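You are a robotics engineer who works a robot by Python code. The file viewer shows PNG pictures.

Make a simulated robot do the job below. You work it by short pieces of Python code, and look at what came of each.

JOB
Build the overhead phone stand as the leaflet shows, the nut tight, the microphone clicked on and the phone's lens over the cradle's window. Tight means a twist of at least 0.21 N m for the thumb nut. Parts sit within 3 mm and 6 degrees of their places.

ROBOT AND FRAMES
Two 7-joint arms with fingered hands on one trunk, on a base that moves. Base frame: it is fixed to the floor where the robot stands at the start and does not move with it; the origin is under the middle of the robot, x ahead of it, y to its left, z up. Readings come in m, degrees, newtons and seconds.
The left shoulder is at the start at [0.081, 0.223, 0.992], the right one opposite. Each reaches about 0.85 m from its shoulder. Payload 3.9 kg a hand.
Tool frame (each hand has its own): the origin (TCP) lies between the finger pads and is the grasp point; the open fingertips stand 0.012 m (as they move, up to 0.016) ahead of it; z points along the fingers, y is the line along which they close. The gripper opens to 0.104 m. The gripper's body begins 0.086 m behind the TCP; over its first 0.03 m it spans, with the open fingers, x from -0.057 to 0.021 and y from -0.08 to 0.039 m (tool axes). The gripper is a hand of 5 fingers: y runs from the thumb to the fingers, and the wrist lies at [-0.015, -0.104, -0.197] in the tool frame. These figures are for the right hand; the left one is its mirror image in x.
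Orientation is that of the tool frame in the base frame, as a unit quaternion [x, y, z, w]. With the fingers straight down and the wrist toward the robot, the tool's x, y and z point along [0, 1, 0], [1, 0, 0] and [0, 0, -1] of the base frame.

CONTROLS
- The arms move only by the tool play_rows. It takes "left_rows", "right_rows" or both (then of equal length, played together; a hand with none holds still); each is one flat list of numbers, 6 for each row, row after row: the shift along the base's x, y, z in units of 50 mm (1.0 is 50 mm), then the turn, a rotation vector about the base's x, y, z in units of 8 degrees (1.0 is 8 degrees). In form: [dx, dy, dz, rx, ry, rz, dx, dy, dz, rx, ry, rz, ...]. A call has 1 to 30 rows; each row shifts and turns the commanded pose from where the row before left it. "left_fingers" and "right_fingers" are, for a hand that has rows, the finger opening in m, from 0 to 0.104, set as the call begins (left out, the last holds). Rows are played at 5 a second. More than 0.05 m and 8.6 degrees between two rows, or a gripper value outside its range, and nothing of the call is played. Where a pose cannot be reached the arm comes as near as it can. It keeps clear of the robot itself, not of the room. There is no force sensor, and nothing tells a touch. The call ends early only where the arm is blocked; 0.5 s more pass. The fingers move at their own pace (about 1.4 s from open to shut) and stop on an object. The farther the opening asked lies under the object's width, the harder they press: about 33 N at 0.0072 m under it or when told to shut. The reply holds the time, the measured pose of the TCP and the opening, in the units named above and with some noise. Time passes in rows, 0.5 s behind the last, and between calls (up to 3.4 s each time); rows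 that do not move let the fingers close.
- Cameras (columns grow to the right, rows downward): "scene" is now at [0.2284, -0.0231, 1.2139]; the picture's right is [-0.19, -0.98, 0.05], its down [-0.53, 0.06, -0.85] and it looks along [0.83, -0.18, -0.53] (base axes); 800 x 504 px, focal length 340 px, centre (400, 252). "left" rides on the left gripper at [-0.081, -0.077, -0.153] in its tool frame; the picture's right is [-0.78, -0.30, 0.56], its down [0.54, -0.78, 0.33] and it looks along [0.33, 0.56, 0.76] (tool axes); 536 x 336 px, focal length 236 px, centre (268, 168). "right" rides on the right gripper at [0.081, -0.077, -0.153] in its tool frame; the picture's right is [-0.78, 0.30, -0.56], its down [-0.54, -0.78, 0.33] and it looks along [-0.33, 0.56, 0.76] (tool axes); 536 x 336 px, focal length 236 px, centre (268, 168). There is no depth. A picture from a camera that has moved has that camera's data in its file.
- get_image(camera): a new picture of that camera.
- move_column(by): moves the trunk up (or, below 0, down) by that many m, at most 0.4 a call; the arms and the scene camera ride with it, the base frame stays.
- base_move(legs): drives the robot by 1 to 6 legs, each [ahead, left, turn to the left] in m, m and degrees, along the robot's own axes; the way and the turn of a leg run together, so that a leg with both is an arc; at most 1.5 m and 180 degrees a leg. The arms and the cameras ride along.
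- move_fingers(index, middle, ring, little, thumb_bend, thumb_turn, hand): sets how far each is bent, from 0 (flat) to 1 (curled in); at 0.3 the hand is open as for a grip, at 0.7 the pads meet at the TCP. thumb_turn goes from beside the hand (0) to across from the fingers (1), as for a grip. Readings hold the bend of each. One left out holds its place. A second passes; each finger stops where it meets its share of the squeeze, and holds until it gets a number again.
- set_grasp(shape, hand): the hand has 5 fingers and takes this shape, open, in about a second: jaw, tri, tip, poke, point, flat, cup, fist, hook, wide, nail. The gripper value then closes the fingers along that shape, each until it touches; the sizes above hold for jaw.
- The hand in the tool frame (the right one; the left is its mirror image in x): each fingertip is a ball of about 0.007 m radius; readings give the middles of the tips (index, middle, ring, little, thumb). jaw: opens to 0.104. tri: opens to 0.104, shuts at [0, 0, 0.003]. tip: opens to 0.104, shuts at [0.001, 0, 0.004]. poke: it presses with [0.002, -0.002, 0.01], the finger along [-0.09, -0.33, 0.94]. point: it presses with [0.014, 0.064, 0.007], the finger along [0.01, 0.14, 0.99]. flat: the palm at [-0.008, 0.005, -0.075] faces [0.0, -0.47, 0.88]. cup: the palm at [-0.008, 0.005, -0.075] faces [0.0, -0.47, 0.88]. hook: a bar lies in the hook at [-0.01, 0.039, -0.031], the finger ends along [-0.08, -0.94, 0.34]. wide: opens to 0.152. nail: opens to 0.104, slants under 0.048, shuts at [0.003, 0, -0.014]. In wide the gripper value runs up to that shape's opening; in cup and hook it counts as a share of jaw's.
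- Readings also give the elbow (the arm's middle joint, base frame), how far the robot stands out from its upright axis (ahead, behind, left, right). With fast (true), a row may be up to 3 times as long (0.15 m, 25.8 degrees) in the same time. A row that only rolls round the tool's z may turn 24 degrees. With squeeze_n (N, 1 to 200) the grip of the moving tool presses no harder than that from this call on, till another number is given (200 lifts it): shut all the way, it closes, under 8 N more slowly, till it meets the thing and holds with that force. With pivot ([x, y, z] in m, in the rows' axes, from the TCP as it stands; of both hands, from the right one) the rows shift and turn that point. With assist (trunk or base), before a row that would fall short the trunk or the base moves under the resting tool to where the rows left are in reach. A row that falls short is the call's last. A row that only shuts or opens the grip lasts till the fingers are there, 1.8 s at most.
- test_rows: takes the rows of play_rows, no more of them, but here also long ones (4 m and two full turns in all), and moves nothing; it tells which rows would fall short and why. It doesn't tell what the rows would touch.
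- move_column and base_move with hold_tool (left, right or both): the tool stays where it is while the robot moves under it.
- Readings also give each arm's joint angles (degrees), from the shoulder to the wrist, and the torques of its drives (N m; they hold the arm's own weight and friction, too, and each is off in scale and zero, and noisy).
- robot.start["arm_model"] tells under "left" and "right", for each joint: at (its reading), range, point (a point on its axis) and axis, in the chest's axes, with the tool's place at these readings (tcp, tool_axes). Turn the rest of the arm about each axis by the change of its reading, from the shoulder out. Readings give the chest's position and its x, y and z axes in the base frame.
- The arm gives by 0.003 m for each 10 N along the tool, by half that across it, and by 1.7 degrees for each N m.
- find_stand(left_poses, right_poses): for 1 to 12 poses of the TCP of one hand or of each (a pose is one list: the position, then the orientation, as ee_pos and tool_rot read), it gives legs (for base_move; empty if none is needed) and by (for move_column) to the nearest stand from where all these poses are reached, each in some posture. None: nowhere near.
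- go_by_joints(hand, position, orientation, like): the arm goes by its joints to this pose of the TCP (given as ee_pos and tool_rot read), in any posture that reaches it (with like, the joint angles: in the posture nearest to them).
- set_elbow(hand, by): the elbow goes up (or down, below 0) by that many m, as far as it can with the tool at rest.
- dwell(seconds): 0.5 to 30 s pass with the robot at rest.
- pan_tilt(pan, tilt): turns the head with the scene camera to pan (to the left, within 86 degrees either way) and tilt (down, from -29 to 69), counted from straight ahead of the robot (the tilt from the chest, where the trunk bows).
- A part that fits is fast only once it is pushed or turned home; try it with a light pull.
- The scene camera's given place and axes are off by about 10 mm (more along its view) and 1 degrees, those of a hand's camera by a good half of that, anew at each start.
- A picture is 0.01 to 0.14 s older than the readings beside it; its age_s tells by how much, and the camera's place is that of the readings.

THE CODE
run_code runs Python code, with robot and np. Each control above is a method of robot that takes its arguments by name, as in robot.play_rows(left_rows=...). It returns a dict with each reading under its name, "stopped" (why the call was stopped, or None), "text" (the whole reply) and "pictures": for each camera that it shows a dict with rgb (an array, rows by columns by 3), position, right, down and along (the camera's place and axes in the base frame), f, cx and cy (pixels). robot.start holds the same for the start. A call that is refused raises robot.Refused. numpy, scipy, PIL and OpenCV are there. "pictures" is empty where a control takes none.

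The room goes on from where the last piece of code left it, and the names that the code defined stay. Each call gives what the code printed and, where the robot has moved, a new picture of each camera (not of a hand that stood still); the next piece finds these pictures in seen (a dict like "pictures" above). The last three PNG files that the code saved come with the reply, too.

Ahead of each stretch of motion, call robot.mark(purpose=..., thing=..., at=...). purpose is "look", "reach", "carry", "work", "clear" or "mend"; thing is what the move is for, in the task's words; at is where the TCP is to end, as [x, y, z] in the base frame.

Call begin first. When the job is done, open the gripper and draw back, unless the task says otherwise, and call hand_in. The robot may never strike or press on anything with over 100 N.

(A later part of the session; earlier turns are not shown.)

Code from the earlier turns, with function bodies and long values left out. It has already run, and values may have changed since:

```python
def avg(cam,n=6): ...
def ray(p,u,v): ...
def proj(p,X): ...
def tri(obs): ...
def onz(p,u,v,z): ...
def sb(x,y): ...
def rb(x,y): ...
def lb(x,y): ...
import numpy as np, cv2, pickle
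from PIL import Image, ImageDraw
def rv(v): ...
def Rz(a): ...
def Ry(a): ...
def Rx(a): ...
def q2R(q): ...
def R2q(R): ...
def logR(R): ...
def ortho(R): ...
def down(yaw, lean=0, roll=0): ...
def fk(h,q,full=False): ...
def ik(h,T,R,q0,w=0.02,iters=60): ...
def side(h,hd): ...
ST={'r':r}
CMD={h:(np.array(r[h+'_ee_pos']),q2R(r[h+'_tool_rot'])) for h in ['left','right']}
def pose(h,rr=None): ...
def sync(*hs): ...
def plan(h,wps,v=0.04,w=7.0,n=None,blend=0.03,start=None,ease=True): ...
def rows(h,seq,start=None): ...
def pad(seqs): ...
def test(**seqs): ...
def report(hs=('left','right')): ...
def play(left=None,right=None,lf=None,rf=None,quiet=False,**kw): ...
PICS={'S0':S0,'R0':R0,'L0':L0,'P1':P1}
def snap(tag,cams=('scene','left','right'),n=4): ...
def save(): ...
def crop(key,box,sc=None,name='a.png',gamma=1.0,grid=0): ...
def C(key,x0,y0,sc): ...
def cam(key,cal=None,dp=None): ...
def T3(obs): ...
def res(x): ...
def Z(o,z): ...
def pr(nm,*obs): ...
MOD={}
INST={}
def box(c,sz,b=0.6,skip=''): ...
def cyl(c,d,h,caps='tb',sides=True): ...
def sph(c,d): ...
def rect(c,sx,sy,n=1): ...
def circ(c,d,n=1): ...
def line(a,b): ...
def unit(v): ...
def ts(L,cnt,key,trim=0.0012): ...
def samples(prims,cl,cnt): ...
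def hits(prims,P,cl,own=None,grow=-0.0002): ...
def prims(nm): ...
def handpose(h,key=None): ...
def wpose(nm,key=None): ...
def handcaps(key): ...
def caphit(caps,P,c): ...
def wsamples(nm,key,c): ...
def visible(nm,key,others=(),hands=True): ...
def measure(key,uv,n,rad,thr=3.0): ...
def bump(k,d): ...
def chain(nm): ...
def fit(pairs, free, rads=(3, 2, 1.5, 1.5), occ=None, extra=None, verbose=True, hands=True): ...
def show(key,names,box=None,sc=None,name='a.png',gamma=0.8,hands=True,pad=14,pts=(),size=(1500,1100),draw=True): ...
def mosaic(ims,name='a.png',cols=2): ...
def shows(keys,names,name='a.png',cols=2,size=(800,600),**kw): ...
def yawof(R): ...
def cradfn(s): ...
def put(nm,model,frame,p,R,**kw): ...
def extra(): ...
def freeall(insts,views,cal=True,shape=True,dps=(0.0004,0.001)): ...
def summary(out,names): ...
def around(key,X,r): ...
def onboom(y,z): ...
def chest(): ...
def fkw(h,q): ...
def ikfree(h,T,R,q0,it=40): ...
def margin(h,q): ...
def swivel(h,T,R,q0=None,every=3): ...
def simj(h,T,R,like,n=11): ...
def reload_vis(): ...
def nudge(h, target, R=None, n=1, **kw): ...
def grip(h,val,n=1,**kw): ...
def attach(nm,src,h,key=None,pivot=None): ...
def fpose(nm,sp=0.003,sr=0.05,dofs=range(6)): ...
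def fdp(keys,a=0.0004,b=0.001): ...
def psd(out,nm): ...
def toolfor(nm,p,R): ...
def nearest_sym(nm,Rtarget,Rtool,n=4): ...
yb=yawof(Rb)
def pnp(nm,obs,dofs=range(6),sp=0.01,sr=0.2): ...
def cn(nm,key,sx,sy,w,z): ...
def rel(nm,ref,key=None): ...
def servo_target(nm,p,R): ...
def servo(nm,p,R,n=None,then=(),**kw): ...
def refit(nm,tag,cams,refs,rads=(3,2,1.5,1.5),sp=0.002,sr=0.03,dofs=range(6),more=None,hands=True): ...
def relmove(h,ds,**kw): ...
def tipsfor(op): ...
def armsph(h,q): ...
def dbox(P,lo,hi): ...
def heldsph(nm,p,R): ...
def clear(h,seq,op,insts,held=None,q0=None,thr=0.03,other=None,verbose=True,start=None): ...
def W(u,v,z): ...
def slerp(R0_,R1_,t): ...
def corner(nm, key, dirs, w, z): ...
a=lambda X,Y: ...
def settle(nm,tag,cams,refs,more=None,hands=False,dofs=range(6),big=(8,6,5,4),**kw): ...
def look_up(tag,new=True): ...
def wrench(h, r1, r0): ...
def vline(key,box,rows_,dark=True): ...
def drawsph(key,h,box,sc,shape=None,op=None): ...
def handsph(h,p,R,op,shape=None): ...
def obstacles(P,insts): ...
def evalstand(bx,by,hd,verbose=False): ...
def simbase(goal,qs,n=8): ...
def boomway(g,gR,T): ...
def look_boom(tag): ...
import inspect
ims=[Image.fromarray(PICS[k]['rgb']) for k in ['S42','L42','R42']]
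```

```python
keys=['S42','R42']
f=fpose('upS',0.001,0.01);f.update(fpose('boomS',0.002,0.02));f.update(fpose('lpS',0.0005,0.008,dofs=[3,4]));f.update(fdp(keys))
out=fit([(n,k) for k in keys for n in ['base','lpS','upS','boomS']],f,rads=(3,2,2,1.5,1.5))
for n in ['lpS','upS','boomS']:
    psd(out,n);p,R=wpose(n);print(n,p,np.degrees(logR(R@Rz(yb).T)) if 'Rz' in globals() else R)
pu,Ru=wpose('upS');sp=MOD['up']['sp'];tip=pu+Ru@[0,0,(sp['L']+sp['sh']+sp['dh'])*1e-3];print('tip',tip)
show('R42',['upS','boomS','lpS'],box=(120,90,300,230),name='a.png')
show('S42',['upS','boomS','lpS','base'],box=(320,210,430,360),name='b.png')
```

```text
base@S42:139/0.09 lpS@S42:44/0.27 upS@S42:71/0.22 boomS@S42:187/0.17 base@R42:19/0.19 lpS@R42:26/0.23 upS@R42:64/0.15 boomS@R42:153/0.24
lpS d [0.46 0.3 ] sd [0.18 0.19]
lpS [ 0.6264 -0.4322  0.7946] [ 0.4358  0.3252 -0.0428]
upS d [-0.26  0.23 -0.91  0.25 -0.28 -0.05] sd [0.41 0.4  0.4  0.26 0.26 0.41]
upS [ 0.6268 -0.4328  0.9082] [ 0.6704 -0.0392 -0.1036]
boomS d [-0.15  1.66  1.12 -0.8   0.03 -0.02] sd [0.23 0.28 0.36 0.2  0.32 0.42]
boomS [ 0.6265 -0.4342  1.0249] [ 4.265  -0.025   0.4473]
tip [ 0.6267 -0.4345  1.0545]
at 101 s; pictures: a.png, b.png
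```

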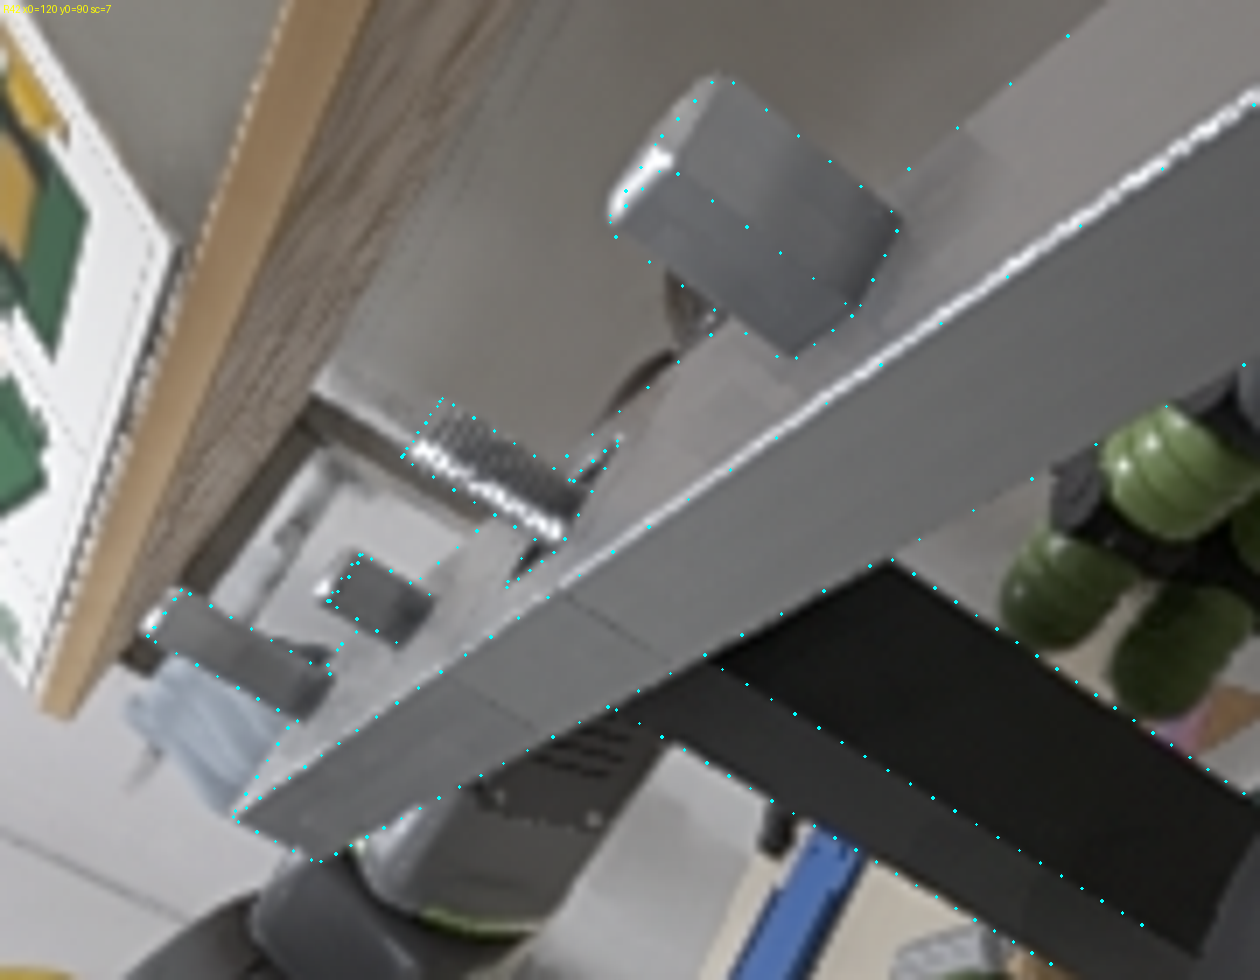

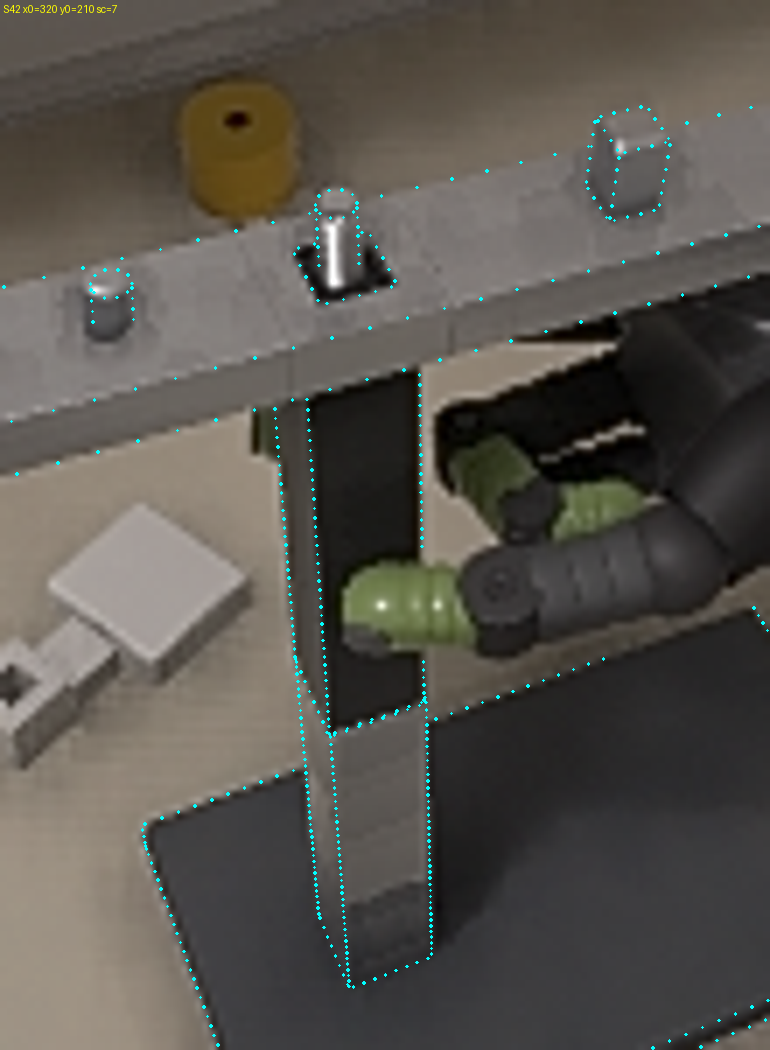

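```python
ONT=['base','lpS','upS','wt','mic','lamp','phone','crad2','boomS']
print(INST['nutH']['R'])
def nutpose(yaw,zb,xy=None):
    # tool pose with the tool vertical, nut's foot centre at the stud axis
    R=down(yaw);o=INST['nutH'];c=o['p']
    P=np.r_[(tip[:2] if xy is None else xy),zb];return P-R@c,R
p0,R0c=CMD['left']
Y0=35
T,RT_=nutpose(Y0,1.0605)
wps=[(p0+[-0.003,0,0.02],R0c),(W(0.77,-0.36,0.832),down(-20,2)),(W(0.70,-0.335,0.845),down(-20)),(W(0.625,-0.335,1.0),down(-10)),(W(0.585,-0.40,1.10),down(10)),(T+[0,0,0.03],down(Y0)),(T,down(Y0))]
seq=plan('left',wps,v=0.035)
q=clear('left',seq,0.024,ONT,held='nutH');test(left=seq)
sw=[nutpose(y,1.04) for y in np.arange(Y0,-131,-7.5)]
clear('left',sw,0.024,['base','lpS','upS','boomS'],q0=q)
test(left=seq[::3]+[seq[-1]]+sw[::2])
```

```text
[[ 0.3385  0.9409  0.0015]
 [ 0.9397 -0.3382  0.05  ]
 [ 0.0475 -0.0155 -0.9988]]
left 19 rows; joint margin (np.float64(-34.0), np.int64(6), 17) end q [  91.    3.  -60.  103.   59. -149.  126.] elb [ 0.63 -0.24  1.12] 
   {'upS/held': '9@18', 'upS/tip': '11@18', 'upS/ttip': '13@18', 'table/ttip': '16@0', 'shelf/upper': '17@13', 'shelf/palm': '17@9', 'shelf/wrist': '18@2', 'back/fing': '18@0', 'back/palm': '18@0', 'boomS/tip': '18@18', 'table/tip': '19@0', 'boomS/held': '20@18', 'table/held': '20@0', 'boomS/ttip': '20@18', 'leaf/upper': '21@13', 'mic/fing': '23@1', 'shelf/fing': '23@9', 'boomS/cam': '24@6', 'mic/tip': '25@1', 'shelf/fore': '27@2', 'back/tip': '29@0'}
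19 rows: every row is in reach
left fingertips at the last pose, as now bent (base frame): [[0.647, -0.433, 1.066], [0.637, -0.418, 1.067], [0.606, -0.42, 1.131], [0.599, -0.412, 1.137], [0.611, -0.447, 1.068]]
left 23 rows; joint margin (np.float64(-32.0), np.int64(6), 0) end q [  82.   22.  -48.   93.  106. -100.  -40.] elb [ 0.63 -0.13  1.07] 
   {'boomS/ttip': '-3@17', 'boomS/tip': '-2@0', 'upS/tip': '5@0', 'upS/ttip': '7@22', 'boomS/fing': '10@13', 'shelf/upper': '18@9', 'upS/fing': '21@0', 'shelf/fore': '23@22', 'leaf/upper': '25@8', 'boomS/thumb': '26@16', 'leaf/fore': '27@22'}
20 rows: every row is in reach
left fingertips at the last pose, as now bent (base frame): [[0.608, -0.44, 1.045], [0.621, -0.452, 1.046], [0.651, -0.442, 1.11], [0.66, -0.448, 1.116], [0.638, -0.417, 1.047]]
at 101 s; pictures: scene
```

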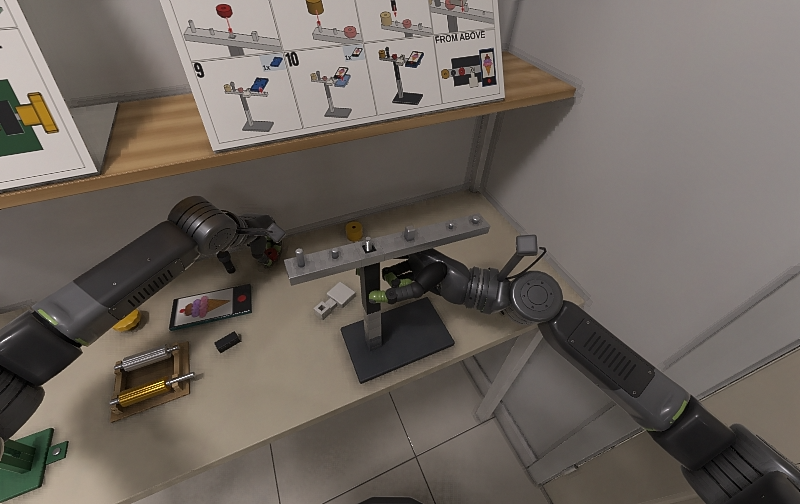

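```python
am=robot.start['arm_model']['left'];print([ (j['range']) for j in am['joints']] if 'joints' in am else am)
for y in [35,0,-40,-90,-130]:
    print('yaw',y);swivel('left',*nutpose(y,1.045),every=4)
```

```text
{'at': [130.98, 12.31, -62.53, 92.5, 79.94, -115.22, 75.5], 'range': [[-66.0, 170.0], [-23.0, 147.0], [-147.0, 147.0], [2.0, 144.0], [-164.0, 164.0], [-115.0, 115.0], [-172.0, 172.0]], 'point': [[0.0384, 0.1555, 0.0], [0.0384, 0.225, -0.0001], [0.1108, 0.246, 0.063], [0.2765, 0.2778, 0.2195], [0.2724, 0.1967, 0.2759], [0.2327, 0.0169, 0.3674], [0.2758, 0.0168, 0.3332]], 'axis': [[-0.0005, -1.0, 0.0019], [-0.657, 0.0017, 0.7539], [-0.7367, -0.214, -0.6415], [0.6568, -0.4522, -0.6034], [0.1929, 0.8744, -0.4452], [-0.6029, -0.2523, -0.7568], [-0.7825, 0.0023, 0.6226]], 'slides': [False, False, False, False, False, False, False], 'tcp': [0.3832, 0.0013, 0.2026], 'tool_axes': [[0.0006, 1.0, -0.003], [0.9682, 0.0002, 0.2502], [0.2502, -0.003, -0.9682]]}
yaw 35
   [ 166.  -15. -141.  104.  137.  -62.  116.] m 4.0 j 1 elb [ 0.4  -0.27  1.42]
   [ 158.   -6. -132.  104.  124.  -72.  125.] m 12.0 j 1 elb [ 0.45 -0.24  1.41]
   [ 148.    1. -122.  104.  113.  -84.  132.] m 22.0 j 1 elb [ 0.51 -0.21  1.38]
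   [ 136.    7. -110.  104.  103.  -97.  136.] m 18.0 j 6 elb [ 0.56 -0.2   1.34]
   [ 124.   10.  -97.  104.   94. -110.  138.] m 5.0 j 6 elb [ 0.6  -0.19  1.29]
yaw 0
   [ 166.   -1. -137.  117.  114.  -47.  102.] m 4.0 j 1 elb [ 0.42 -0.2   1.43]
   [ 156.    8. -127.  117.  103.  -60.  108.] m 14.0 j 1 elb [ 0.48 -0.16  1.41]
   [ 145.   15. -116.  117.   94.  -74.  110.] m 25.0 j 1 elb [ 0.53 -0.14  1.37]
   [ 132.   19. -103.  117.   87.  -87.  110.] m 27.0 j 4 elb [ 0.58 -0.13  1.31]
   [ 119.   21.  -90.  117.   80. -101.  109.] m 14.0 j 6 elb [ 0.61 -0.13  1.26]
   [ 106.   19.  -77.  117.   72. -113.  105.] m 2.0 j 6 elb [ 0.63 -0.15  1.19]
yaw -40
   [ 168.    6. -147.  122.  121.  -18.   54.] m -0.0 j 3 elb [ 0.42 -0.15  1.43]
   [ 163.   14. -140.  122.  106.  -27.   65.] m 7.0 j 3 elb [ 0.46 -0.12  1.42]
   [ 153.   23. -129.  122.   96.  -40.   69.] m 17.0 j 1 elb [ 0.51 -0.09  1.38]
   [ 142.   29. -116.  122.   89.  -53.   70.] m 22.0 j 4 elb [ 0.55 -0.06  1.34]
   [ 129.   33. -102.  122.   84.  -66.   69.] m 22.0 j 4 elb [ 0.59 -0.06  1.28]
   [115.  34. -87. 122.  79. -78.  67.] m 22.0 j 4 elb [ 0.61 -0.06  1.23]
   [102.  32. -72. 122.  73. -90.  64.] m 22.0 j 4 elb [ 0.63 -0.07  1.17]
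   [  90.   27.  -59.  122.   67. -101.   60.] m 14.0 j 6 elb [ 0.64 -0.1   1.11]
   [  79.   20.  -46.  122.   58. -113.   54.] m 2.0 j 6 elb [ 0.63 -0.14  1.05]
yaw -90
   [  72.   20.  -34.  110.   80. -104.    1.] m 11.0 j 6 elb [ 0.62 -0.13  1.02]
   [ 80.  29. -47. 110.  88. -91.   2.] m 24.0 j 6 elb [ 0.63 -0.09  1.07]
   [ 91.  35. -62. 110.  96. -79.   1.] m 34.0 j 4 elb [ 0.63 -0.06  1.12]
   [103.  39. -77. 110. 103. -68.  -1.] m 34.0 j 4 elb [ 0.62 -0.04  1.17]
   [116.  40. -93. 110. 112. -58.  -4.] m 34.0 j 4 elb [ 0.6  -0.03  1.22]
   [ 128.   38. -108.  110.  121.  -49.  -10.] m 34.0 j 4 elb [ 0.58 -0.03  1.27]
   [ 138.   34. -121.  110.  133.  -41.  -18.] m 26.0 j 3 elb [ 0.56 -0.04  1.31]
   [ 146.   29. -132.  110.  148.  -35.  -29.] m 15.0 j 3 elb [ 0.54 -0.06  1.35]
   [ 152.   24. -140.  110.  164.  -32.  -43.] m 0.0 j 5 elb [ 0.52 -0.08  1.37]
yaw -130
   [ 133.   26. -122.   93.  160.  -63.  -74.] m 4.0 j 5 elb [ 0.58 -0.09  1.3 ]
   [ 123.   30. -108.   93.  147.  -68.  -64.] m 17.0 j 5 elb [ 0.6  -0.08  1.26]
   [113.  32. -93.  93. 136. -74. -56.] m 28.0 j 5 elb [ 0.62 -0.07  1.22]
   [102.  31. -78.  93. 126. -81. -49.] m 34.0 j 6 elb [ 0.63 -0.08  1.17]
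   [ 91.  28. -62.  93. 116. -91. -44.] m 24.0 j 6 elb [ 0.64 -0.1   1.12]
   [  82.   22.  -47.   93.  106. -101.  -40.] m 14.0 j 6 elb [ 0.64 -0.13  1.07]
   [  74.   13.  -33.   93.   96. -113.  -37.] m 2.0 j 6 elb [ 0.63 -0.17  1.03]
at 101 s; pictures: none, as the robot has not moved
```

```python
Y0=30
T,RT_=nutpose(Y0,1.0595)
wps=[(p0+[-0.004,0,0.02],R0c),(W(0.77,-0.36,0.830),down(-20,2)),(W(0.695,-0.335,0.845),down(-20)),(W(0.62,-0.335,1.0),down(-12)),(W(0.585,-0.40,1.10),down(5)),(T+[0,0,0.028],down(Y0)),(T,down(Y0))]
seq=plan('left',wps,v=0.032)
q=clear('left',seq,0.024,ONT,held='nutH');t=test(left=seq)
assert 'every row is in reach' in t['text']
robot.mark(purpose='carry',thing='thumb nut',at=[float(x) for x in T])
r_before=ST['r']
play(left=seq,right=[CMD['right']],rf=0.0145)
snap(43)
show('R43',['upS','boomS','nutH'],box=(110,70,300,230),name='a.png')
show('S43',['upS','boomS','nutH'],box=(310,190,440,330),name='b.png')
show('L43',['upS','boomS','nutH'],box=(190,130,360,290),name='c.png')
```

```text
left 21 rows; joint margin (np.float64(-31.0), np.int64(6), 19) end q [  92.    4.  -61.  105.   60. -146.  122.] elb [ 0.63 -0.23  1.12] 
   {'upS/held': '8@20', 'upS/tip': '10@20', 'upS/ttip': '13@20', 'table/ttip': '15@0', 'shelf/upper': '17@15', 'back/fing': '17@0', 'boomS/tip': '17@20', 'back/palm': '17@0', 'table/tip': '17@0', 'shelf/wrist': '18@3', 'table/held': '19@0', 'boomS/ttip': '19@20', 'boomS/held': '19@20', 'leaf/upper': '21@15', 'shelf/palm': '21@10', 'mic/fing': '22@1', 'mic/tip': '24@1', 'boomS/cam': '25@6', 'shelf/fing': '27@10', 'shelf/fore': '28@3', 'back/tip': '29@0', 'phone/ttip': '29@2'}
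21 rows: every row is in reach
left fingertips at the last pose, as now bent (base frame): [[0.647, -0.435, 1.065], [0.639, -0.419, 1.066], [0.607, -0.419, 1.13], [0.601, -0.41, 1.136], [0.61, -0.446, 1.067]]
t 106.7 stopped None chest [0.2146, -0.3564, 1.1297]
left [ 0.6268 -0.4382  1.0678] err mm [ 1.  -0.9 -0.8] deg [-0.04  0.16 -0.  ] open 0.025 bend [0.61, 0.61, 1.0, 1.0, 0.6, 1.0] 
   q [130.9, 11.2, -101.2, 105.7, 97.1, -103.9, 132.4] elb [0.5769, -0.1806, 1.3156] tq [13.97, 2.18, 4.62, -2.33, -0.37, -0.51, 0.05]
right [ 0.6264 -0.4346  0.9728] err mm [-0.2  0.5 -2.3] deg [-0.16 -0.18 -0.41] open 0.0173 bend [0.64, 0.64, 1.0, 1.0, 0.63, 1.0] 
   q [36.2, 35.5, -45.5, 108.6, 113.8, -30.7, 27.2] elb [0.2968, -0.7991, 0.9013] tq [12.56, 3.03, 5.94, 4.62, 0.55, 0.5, -0.24]
at 107 s; pictures: scene, right, left, a.png, b.png, c.png
```

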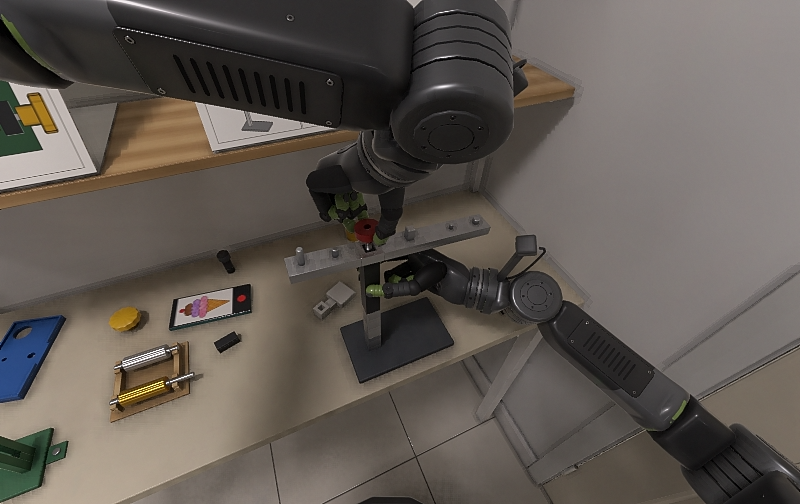

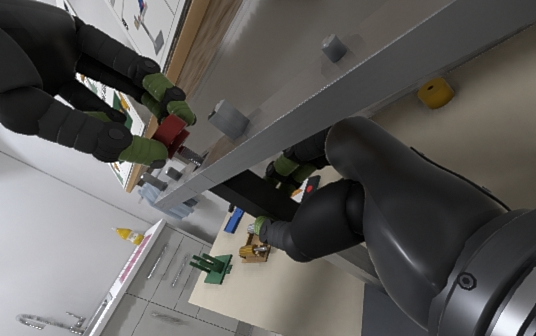

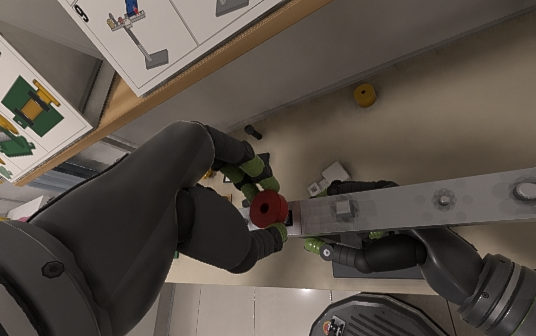

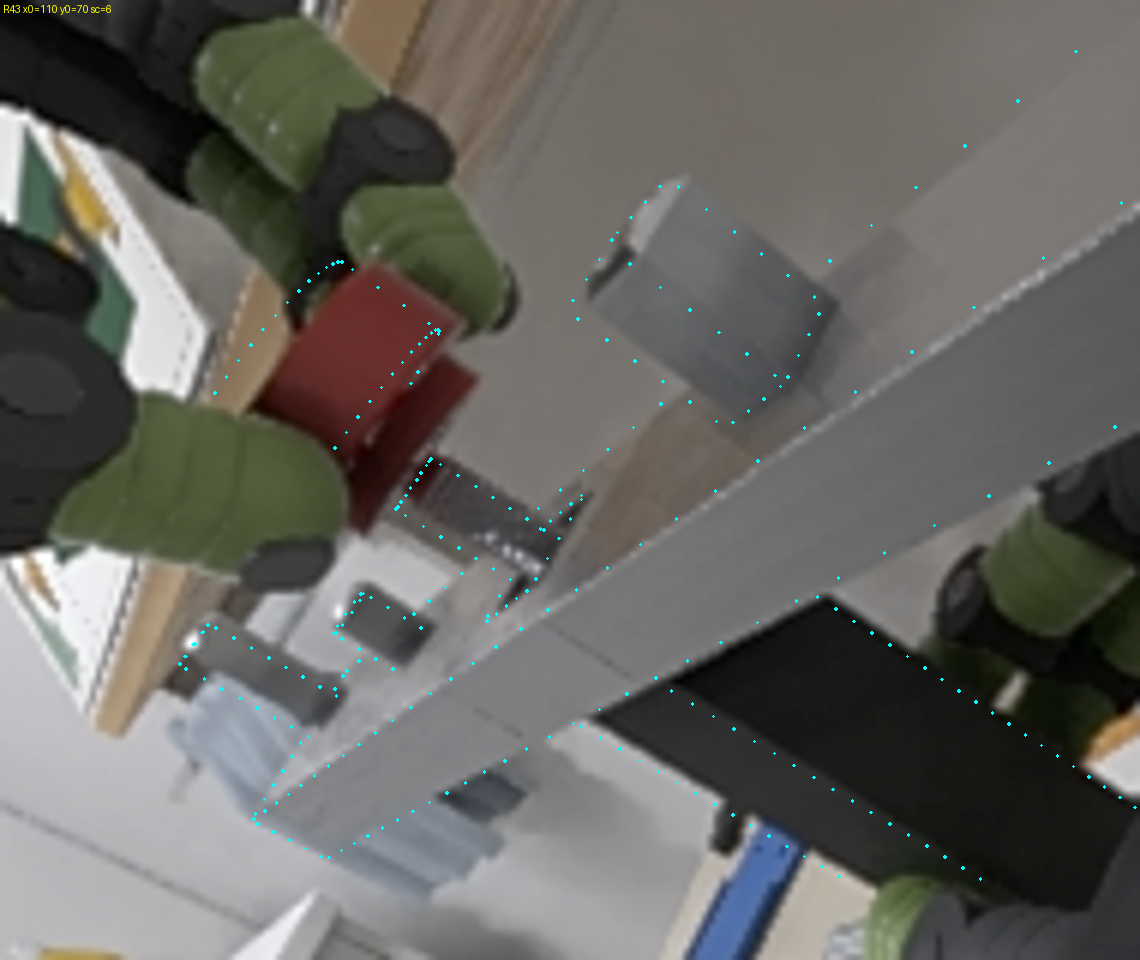

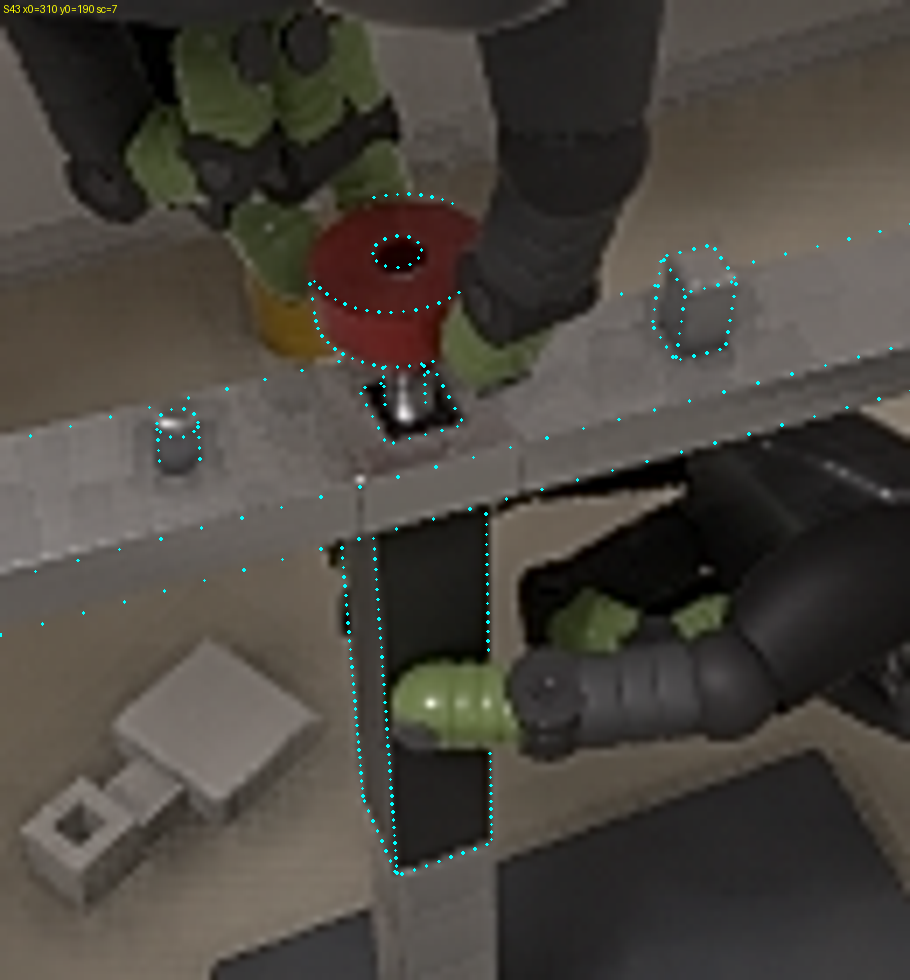

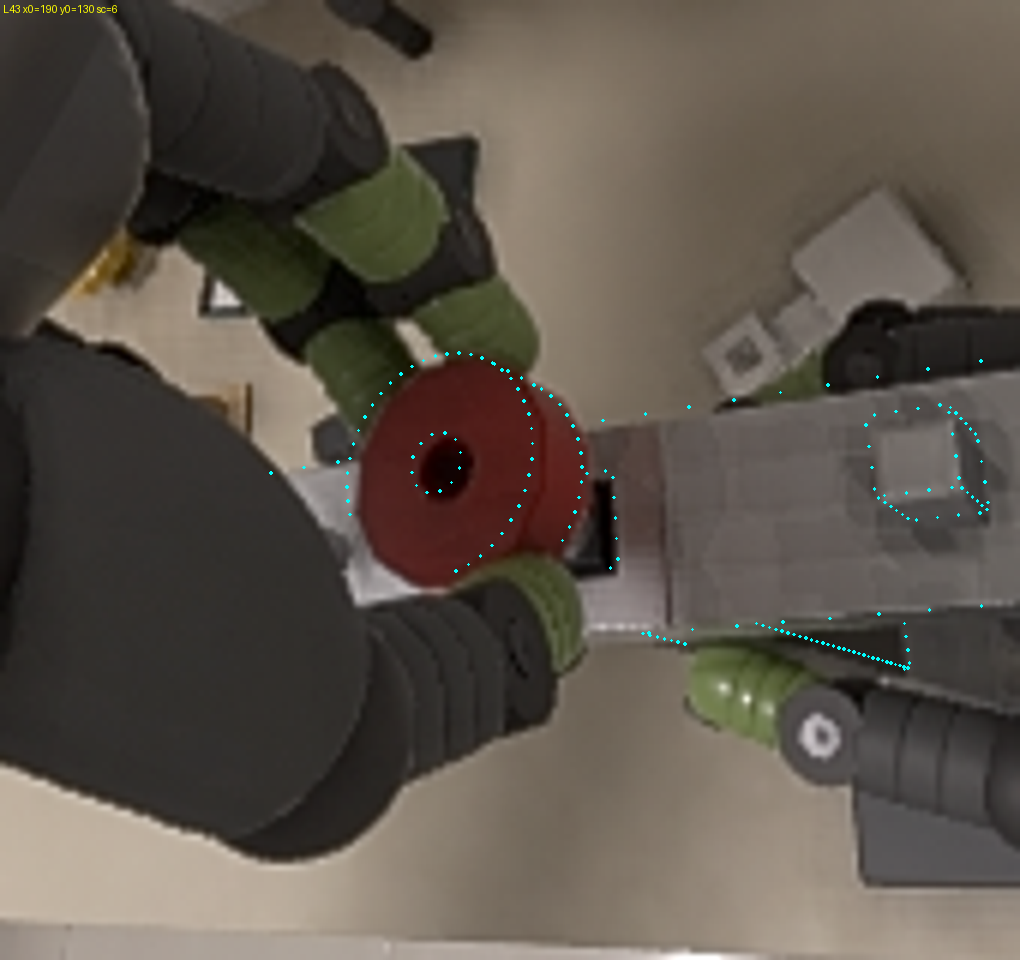

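```python
import dis
m=MOD['nut'];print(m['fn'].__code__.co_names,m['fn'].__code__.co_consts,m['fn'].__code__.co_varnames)
o=m['fn'](m['sp']);print(type(o),len(o));print(o)
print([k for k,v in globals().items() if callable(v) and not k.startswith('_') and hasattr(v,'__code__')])
```

```text
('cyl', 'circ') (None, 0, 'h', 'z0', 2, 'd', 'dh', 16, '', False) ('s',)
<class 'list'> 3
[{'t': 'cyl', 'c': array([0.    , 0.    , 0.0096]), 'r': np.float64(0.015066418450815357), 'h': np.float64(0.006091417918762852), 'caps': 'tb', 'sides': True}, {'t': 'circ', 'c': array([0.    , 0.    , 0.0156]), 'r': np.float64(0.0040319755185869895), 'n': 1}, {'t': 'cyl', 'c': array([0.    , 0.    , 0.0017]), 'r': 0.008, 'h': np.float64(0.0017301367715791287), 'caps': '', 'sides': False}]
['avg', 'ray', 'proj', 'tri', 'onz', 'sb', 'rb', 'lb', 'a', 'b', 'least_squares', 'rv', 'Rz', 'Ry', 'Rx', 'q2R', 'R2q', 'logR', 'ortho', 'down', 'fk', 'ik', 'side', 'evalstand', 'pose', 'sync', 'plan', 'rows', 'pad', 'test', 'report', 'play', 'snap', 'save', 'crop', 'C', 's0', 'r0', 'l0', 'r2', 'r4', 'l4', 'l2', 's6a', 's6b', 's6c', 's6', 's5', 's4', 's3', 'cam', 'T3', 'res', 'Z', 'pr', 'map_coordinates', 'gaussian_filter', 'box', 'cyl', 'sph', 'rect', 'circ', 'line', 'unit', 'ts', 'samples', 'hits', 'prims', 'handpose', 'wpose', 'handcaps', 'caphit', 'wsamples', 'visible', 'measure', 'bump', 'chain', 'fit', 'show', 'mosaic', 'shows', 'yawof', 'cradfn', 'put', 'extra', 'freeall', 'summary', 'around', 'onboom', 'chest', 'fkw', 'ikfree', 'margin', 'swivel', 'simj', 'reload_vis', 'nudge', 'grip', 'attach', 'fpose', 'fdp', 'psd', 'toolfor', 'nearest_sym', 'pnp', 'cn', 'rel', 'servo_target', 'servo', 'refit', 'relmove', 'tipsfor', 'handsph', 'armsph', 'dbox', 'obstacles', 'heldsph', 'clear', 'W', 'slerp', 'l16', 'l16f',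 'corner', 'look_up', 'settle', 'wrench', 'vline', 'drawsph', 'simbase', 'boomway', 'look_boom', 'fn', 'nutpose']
at 107 s; pictures: none, as the robot has not moved
```

```python
print(fpose('nutH'));print(fdp(['S43']))
MOD['nut2']={'sp':{'d':30.1,'h':15.6,'z0':4.5,'dh':8.0,'db':21.0},'fn':lambda s:[cyl(0,0,s['z0'],s['h'],s['d']),circ(0,0,s['h'],s['dh']),cyl(0,0,0,s['z0'],s['db'],'b')]}
try:print(MOD['nut2']['fn'](MOD['nut2']['sp']))
except Exception as e:print(e)
dis.dis(m['fn'])
```

```text
{('pose', 'nutH', 0): 0.003, ('pose', 'nutH', 1): 0.003, ('pose', 'nutH', 2): 0.003, ('pose', 'nutH', 3): 0.05, ('pose', 'nutH', 4): 0.05, ('pose', 'nutH', 5): 0.05}
{('dp', 'S43', 0): 0.0004, ('dp', 'S43', 1): 0.0004, ('dp', 'S43', 2): 0.0004, ('dp', 'S43', 3): 0.001, ('dp', 'S43', 4): 0.001, ('dp', 'S43', 5): 0.001}
circ() takes from 2 to 3 positional arguments but 4 were given
  2           RESUME                   0
              LOAD_GLOBAL              1 (cyl + NULL)
              LOAD_CONST               1 (0)
              LOAD_CONST               1 (0)
              LOAD_FAST                0 (s)
              LOAD_CONST               2 ('h')
              BINARY_SUBSCR
              LOAD_FAST                0 (s)
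              LOAD_CONST               3 ('z0')
              BINARY_SUBSCR
              BINARY_OP                0 (+)
              LOAD_CONST               4 (2)
              BINARY_OP               11 (/)
              BUILD_LIST               3
              LOAD_FAST                0 (s)
              LOAD_CONST               5 ('d')
              BINARY_SUBSCR
              LOAD_FAST                0 (s)
              LOAD_CONST               2 ('h')
              BINARY_SUBSCR
              LOAD_FAST                0 (s)
              LOAD_CONST               3 ('z0')
              BINARY_SUBSCR
              BINARY_OP               10 (-)
              CALL                     3
              LOAD_GLOBAL              3 (circ + NULL)
              LOAD_CONST               1 (0)
              LOAD_CONST               1 (0)
              LOAD_FAST                0 (s)
              LOAD_CONST               2 ('h')
              BINARY_SUBSCR
              BUILD_LIST               3
              LOAD_FAST                0 (s)
              LOAD_CONST               6 ('dh')
              BINARY_SUBSCR
              CALL                     2
              LOAD_GLOBAL              1 (cyl + NULL)
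              LOAD_CONST               1 (0)
              LOAD_CONST               1 (0)
              LOAD_FAST                0 (s)
              LOAD_CONST               3 ('z0')
              BINARY_SUBSCR
              LOAD_CONST               4 (2)
              BINARY_OP               11 (/)
              BUILD_LIST               3
              LOAD_CONST               7 (16)
              LOAD_FAST                0 (s)
              LOAD_CONST               3 ('z0')
              BINARY_SUBSCR
              LOAD_CONST               8 ('')
              LOAD_CONST               9 (False)
              CALL                     5
              BUILD_LIST               3
              RETURN_VALUE
at 107 s; pictures: none, as the robot has not moved
```

```python
MOD['nut2']={'sp':{'d':30.1,'h':15.6,'z0':4.5,'dh':8.0,'db':21.0},'fn':lambda s:[cyl([0,0,(s['h']+s['z0'])/2],s['d'],s['h']-s['z0']),circ([0,0,s['h']],s['dh']),cyl([0,0,s['z0']/2],s['db'],s['z0'],'b')]}
INST['nutH']['model']='nut2'
print([k for k in freeall(['nutH'],['S43']) if k[0] not in('pose','dp')][:40])
keys=['S43','L43','R43']
f=fpose('upS',0.001,0.008);f.update(fpose('boomS',0.001,0.01));f.update(fdp(keys))
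out=fit([(n,k) for k in keys for n in ['base','lpS','upS','boomS']],f,rads=(4,3,2,2,1.5,1.5),occ=['nutH','base','lpS','upS','boomS'])
print({k:np.round(v[0]*1e3,2) for k,v in out.items() if k[0]=='dp'})
settle('nutH',43,'LSR',['base','lpS','upS','boomS'],dofs=range(5),big=(5,4))
show('R43',['upS','boomS','nutH'],box=(130,95,240,190),name='a.png',hands=False)
show('S43',['upS','boomS','nutH'],box=(335,200,405,280),name='b.png',hands=False)
show('L43',['upS','boomS','nutH'],box=(230,170,330,250),name='c.png',hands=False)
```

```text
[('cal', 'scene', 0), ('cal', 'scene', 1), ('cal', 'scene', 2), ('cal', 'scene', 3), ('cal', 'scene', 4), ('cal', 'scene', 5), ('cal', 'left', 0), ('cal', 'left', 1), ('cal', 'left', 2), ('cal', 'left', 3), ('cal', 'left', 4), ('cal', 'left', 5), ('cal', 'right', 0), ('cal', 'right', 1), ('cal', 'right', 2), ('cal', 'right', 3), ('cal', 'right', 4), ('cal', 'right', 5), ('zt',), ('sp', 'nut2', 'd'), ('sp', 'nut2', 'h'), ('sp', 'nut2', 'z0'), ('sp', 'nut2', 'dh'), ('sp', 'nut2', 'db')]
base@S43:150/0.12 lpS@S43:44/0.23 upS@S43:60/0.19 boomS@S43:167/0.19 base@L43:29/0.38 lpS@L43:3/0.12 upS@L43:12/0.20 boomS@L43:90/0.25 base@R43:19/0.20 lpS@R43:22/0.19 upS@R43:49/0.13 boomS@R43:139/0.21
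{('dp', 'S43', 0): np.float64(0.07), ('dp', 'S43', 1): np.float64(0.25), ('dp', 'S43', 2): np.float64(0.08), ('dp', 'S43', 3): np.float64(0.21), ('dp', 'S43', 4): np.float64(0.44), ('dp', 'S43', 5): np.float64(-0.03), ('dp', 'L43', 0): np.float64(0.63), ('dp', 'L43', 1): np.float64(-1.07), ('dp', 'L43', 2): np.float64(0.12), ('dp', 'L43', 3): np.float64(2.18), ('dp', 'L43', 4): np.float64(0.61), ('dp', 'L43', 5): np.float64(-1.71), ('dp', 'R43', 0): np.float64(-0.55), ('dp', 'R43', 1): np.float64(0.12), ('dp', 'R43', 2): np.float64(0.05), ('dp', 'R43', 3): np.float64(-0.6), ('dp', 'R43', 4): np.float64(0.06), ('dp', 'R43', 5): np.float64(0.45)}
nutH@L43:67/0.36 base@L43:46/0.34 lpS@L43:24/0.38 upS@L43:26/0.32 boomS@L43:96/0.29 nutH@S43:50/0.28 base@S43:150/0.12 lpS@S43:44/0.23 upS@S43:65/0.20 boomS@S43:169/0.19 nutH@R43:48/0.44 base@R43:24/0.20 lpS@R43:37/0.19 upS@R43:54/0.17 boomS@R43:140/0.22
nutH d [-0.07 -0.03  0.08  0.36 -0.2 ] sd [0.16 0.17 0.13 0.58 0.61]
total change mm [-1.47  0.93  2.78] deg [-0.98 -0.97 -0.02]
at 107 s; pictures: a.png, b.png, c.png
```

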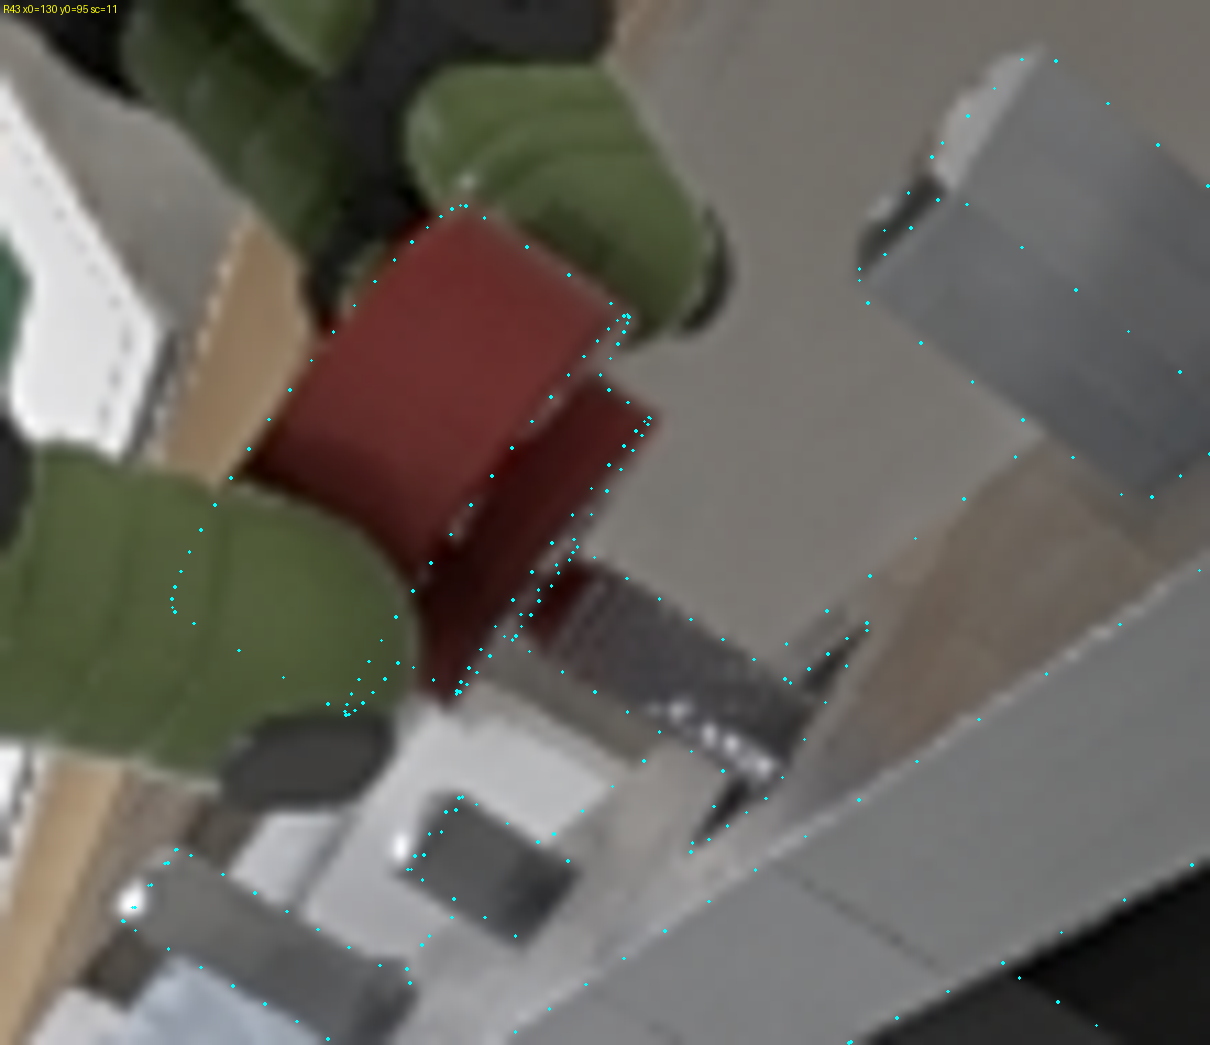

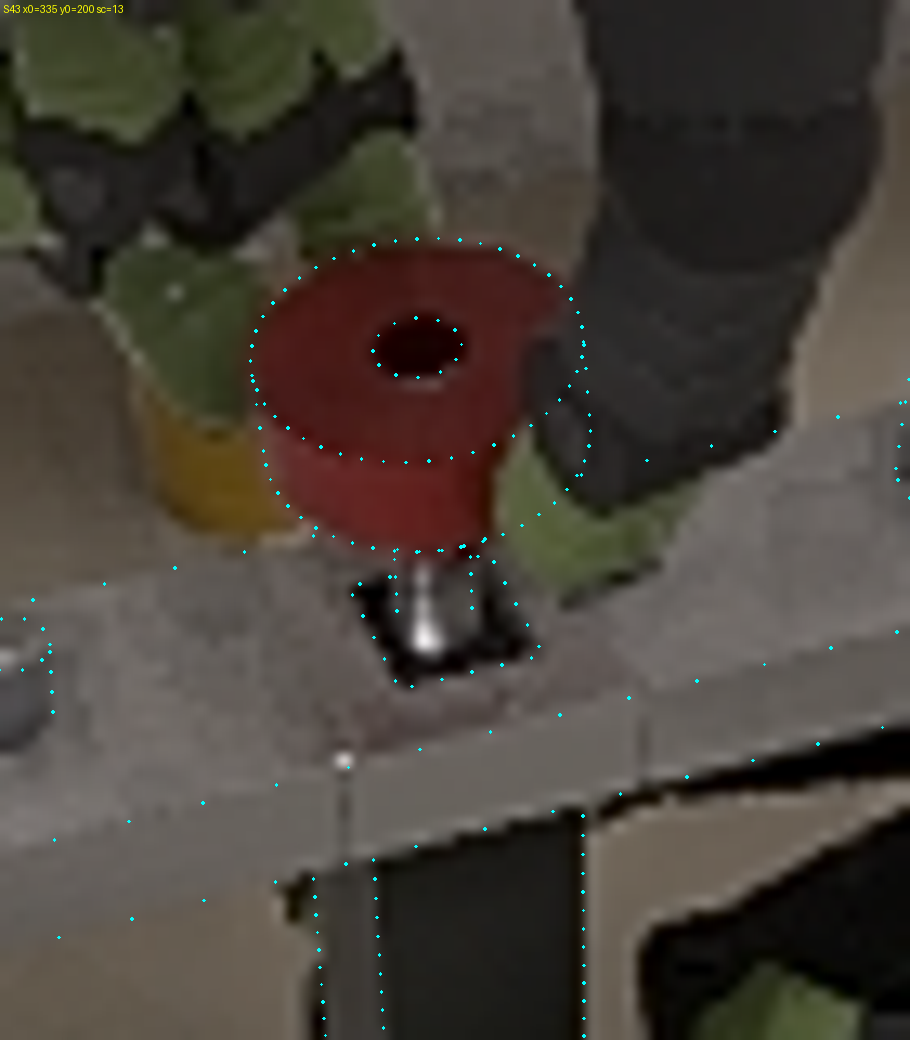

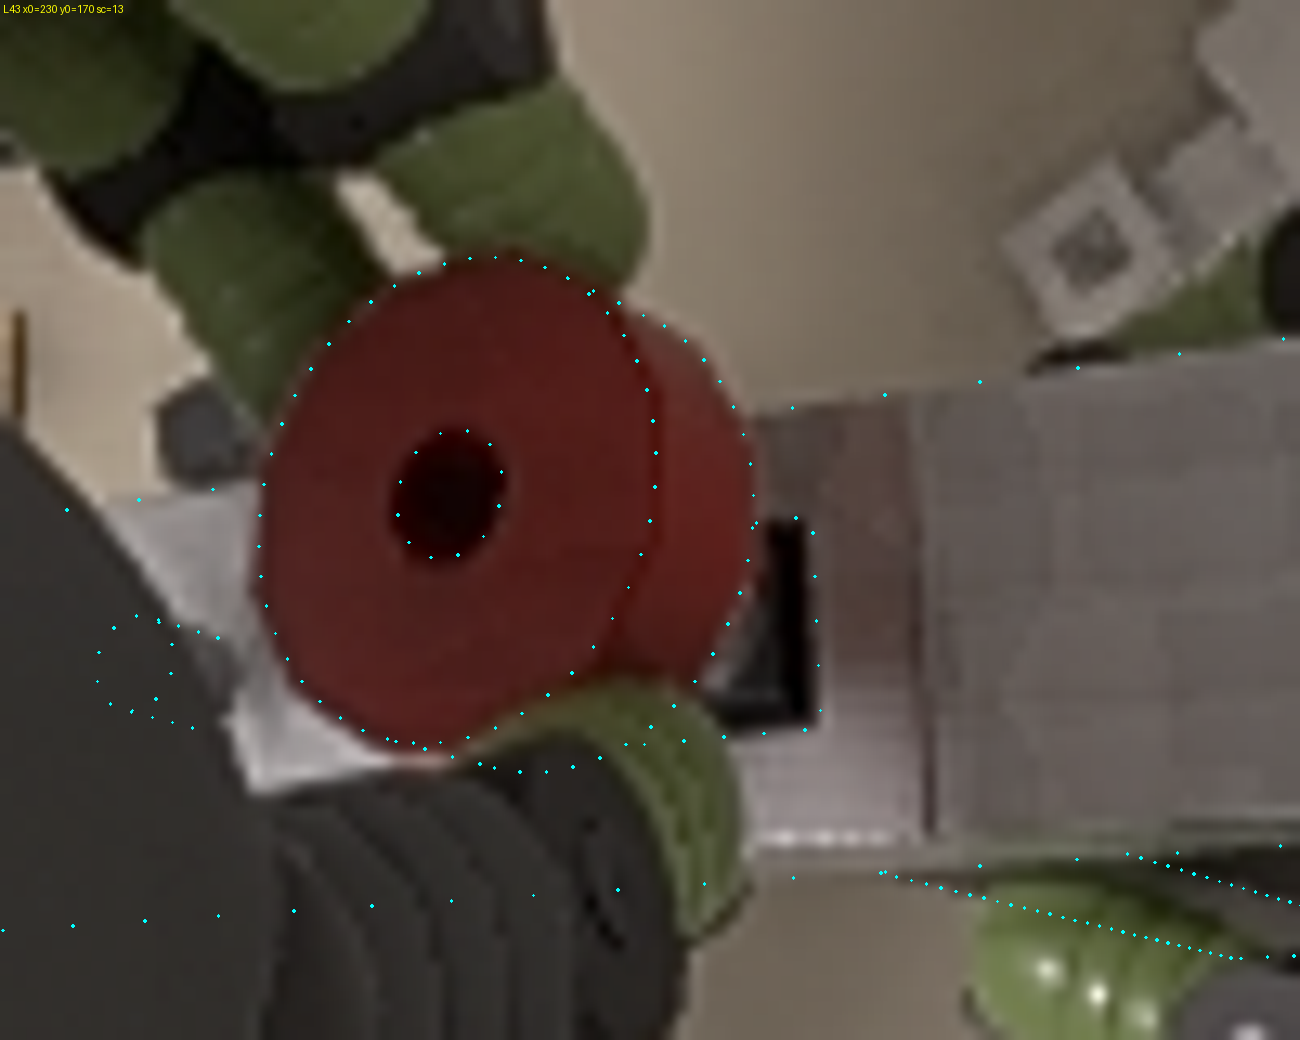

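```python
more={('sp','nut2',k):1.0 for k in ['d','h','z0','db']};more.update(fpose('upS',0.0005,0.005))
out=refit('nutH',43,'LSR',['base','lpS','upS','boomS'],rads=(2,1.5,1.5,1.5),dofs=range(5),more=more,hands=True)
print(MOD['nut2']['sp'])
def studtip():
    pu,Ru=wpose('upS');sp=MOD['up']['sp'];return pu+Ru@[0,0,(sp['L']+sp['sh']+sp['dh'])*1e-3],Ru
tip,Ru=studtip();pn,Rn=wpose('nutH');print('tip',tip,Ru[:,2],'nut',pn,Rn[:,2],'d',(pn-tip)*1e3)
print(INST['nutH']);print(wpose('boomS'))
print(wrench('right',ST['r'],r_before))
print(ST['r']['left_fingertips'],ST['r']["left joints allow a turn about the tool's z of"])
```

```text
nutH@L43:54/0.31 base@L43:29/0.33 lpS@L43:3/0.13 upS@L43:13/0.16 boomS@L43:90/0.25 nutH@S43:38/0.28 base@S43:150/0.12 lpS@S43:44/0.23 upS@S43:60/0.18 boomS@S43:167/0.19 nutH@R43:43/0.31 base@R43:19/0.20 lpS@R43:22/0.19 upS@R43:50/0.13 boomS@R43:139/0.22
nutH d [ 0.06 -0.17  0.18  0.39  0.48] sd [0.22 0.25 0.25 0.67 0.67]
{'d': np.float64(30.856382224987527), 'h': np.float64(15.87918201504899), 'z0': np.float64(4.863382501096525), 'dh': 8.0, 'db': np.float64(21.951916695948785)}
tip [ 0.6271 -0.4356  1.0551] [ 0.001  -0.0177  0.9998] nut [ 0.6291 -0.4363  1.0557] [0.032  0.0293 0.9991] d [ 2.0298 -0.6528  0.6019]
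{'model': 'nut2', 'frame': 'left', 'p': array([0.0005, 0.003 , 0.0121]), 'R': array([[ 0.3385,  0.9409,  0.0101],
       [ 0.9401, -0.3387,  0.0396],
       [ 0.0407, -0.0039, -0.9992]]), 'pivot': array([0.   , 0.   , 0.008])}
(array([ 0.6268, -0.4352,  1.0247]), array([[ 0.9892, -0.1467,  0.0047],
       [ 0.1466,  0.9859, -0.0801],
       [ 0.0071,  0.0799,  0.9968]]))
(array([-1.3,  2.2, -0.9]), array([ 0.06,  0.07, -0.42]))
[[-0.0095, 0.0193, 0.0036], [0.0089, 0.0199, 0.0033], [0.0248, -0.0054, -0.0655], [0.0366, -0.0057, -0.07], [0.0001, -0.0182, 0.002]] [280.0, -80.0]
at 107 s; pictures: none, as the robot has not moved
```

```python
def alignz(R,ax):
    z=R[:,2];c=np.cross(z,ax);s=np.linalg.norm(c)
    return (rv(c/s*np.arcsin(s))@R) if s>1e-9 else R
ax=Ru[:,2]
r43=ST['r']
robot.mark(purpose='carry',thing='thumb nut',at=[0.626,-0.438,1.064])
servo('nutH',tip+ax*0.001,alignz(Rn,ax),n=2,then=[[0,0,0],-ax*0.0015,-ax*0.0015,-ax*0.0015])
print(wrench('left',ST['r'],r43))
snap(44)
def nutlook(tag,hands=False):
    show('R%d'%tag,['upS','boomS','nutH'],box=(130,95,240,190),name='a.png',hands=hands)
    show('S%d'%tag,['upS','boomS','nutH'],box=(335,200,405,280),name='b.png',hands=hands)
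    show('L%d'%tag,['upS','boomS','nutH'],box=(230,170,330,250),name='c.png',hands=hands)
out=refit('nutH',44,'LSR',['base','lpS','upS','boomS'],dofs=range(5),more=fpose('upS',0.0005,0.005))
tip,Ru=studtip();pn,Rn=wpose('nutH');print('tip',tip,Ru[:,2],'nut',pn,Rn[:,2],'d',(pn-tip)*1e3)
nutlook(44)
```

```text
t 108.5 stopped None chest [0.2145, -0.3566, 1.1296]
left [ 0.6238 -0.4364  1.0642] err mm [ 0.4  0.7 -0.1] deg [-0.09 -0.12  0.03] open 0.0236 bend [0.61, 0.61, 1.0, 1.0, 0.6, 1.0] 
   q [134.1, 8.3, -104.9, 105.8, 98.6, -102.5, 133.0] elb [0.5664, -0.1944, 1.3313] tq [12.93, 3.4, 4.25, -1.95, -0.42, -0.42, 0.06]
(array([-1.2, -1.6,  1.7]), array([ 0.3 , -0.04,  0.16]))
nutH@L44:54/0.30 base@L44:39/0.19 lpS@L44:3/0.13 upS@L44:12/0.16 boomS@L44:96/0.25 nutH@S44:35/0.22 base@S44:149/0.12 lpS@S44:44/0.20 upS@S44:52/0.15 boomS@S44:154/0.21 nutH@R44:41/0.18 base@R44:19/0.22 lpS@R44:19/0.29 upS@R44:43/0.14 boomS@R44:125/0.20
nutH d [-1.41 -1.06 -0.07 -0.1  -0.43] sd [0.21 0.25 0.24 0.68 0.66]
tip [ 0.6269 -0.4358  1.055 ] [-0.0007 -0.019   0.9998] nut [ 0.6264 -0.4357  1.0523] [-0.0092 -0.0114  0.9999] d [-0.5008  0.1208 -2.7158]
at 108 s; pictures: scene, left, a.png, b.png, c.png
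```

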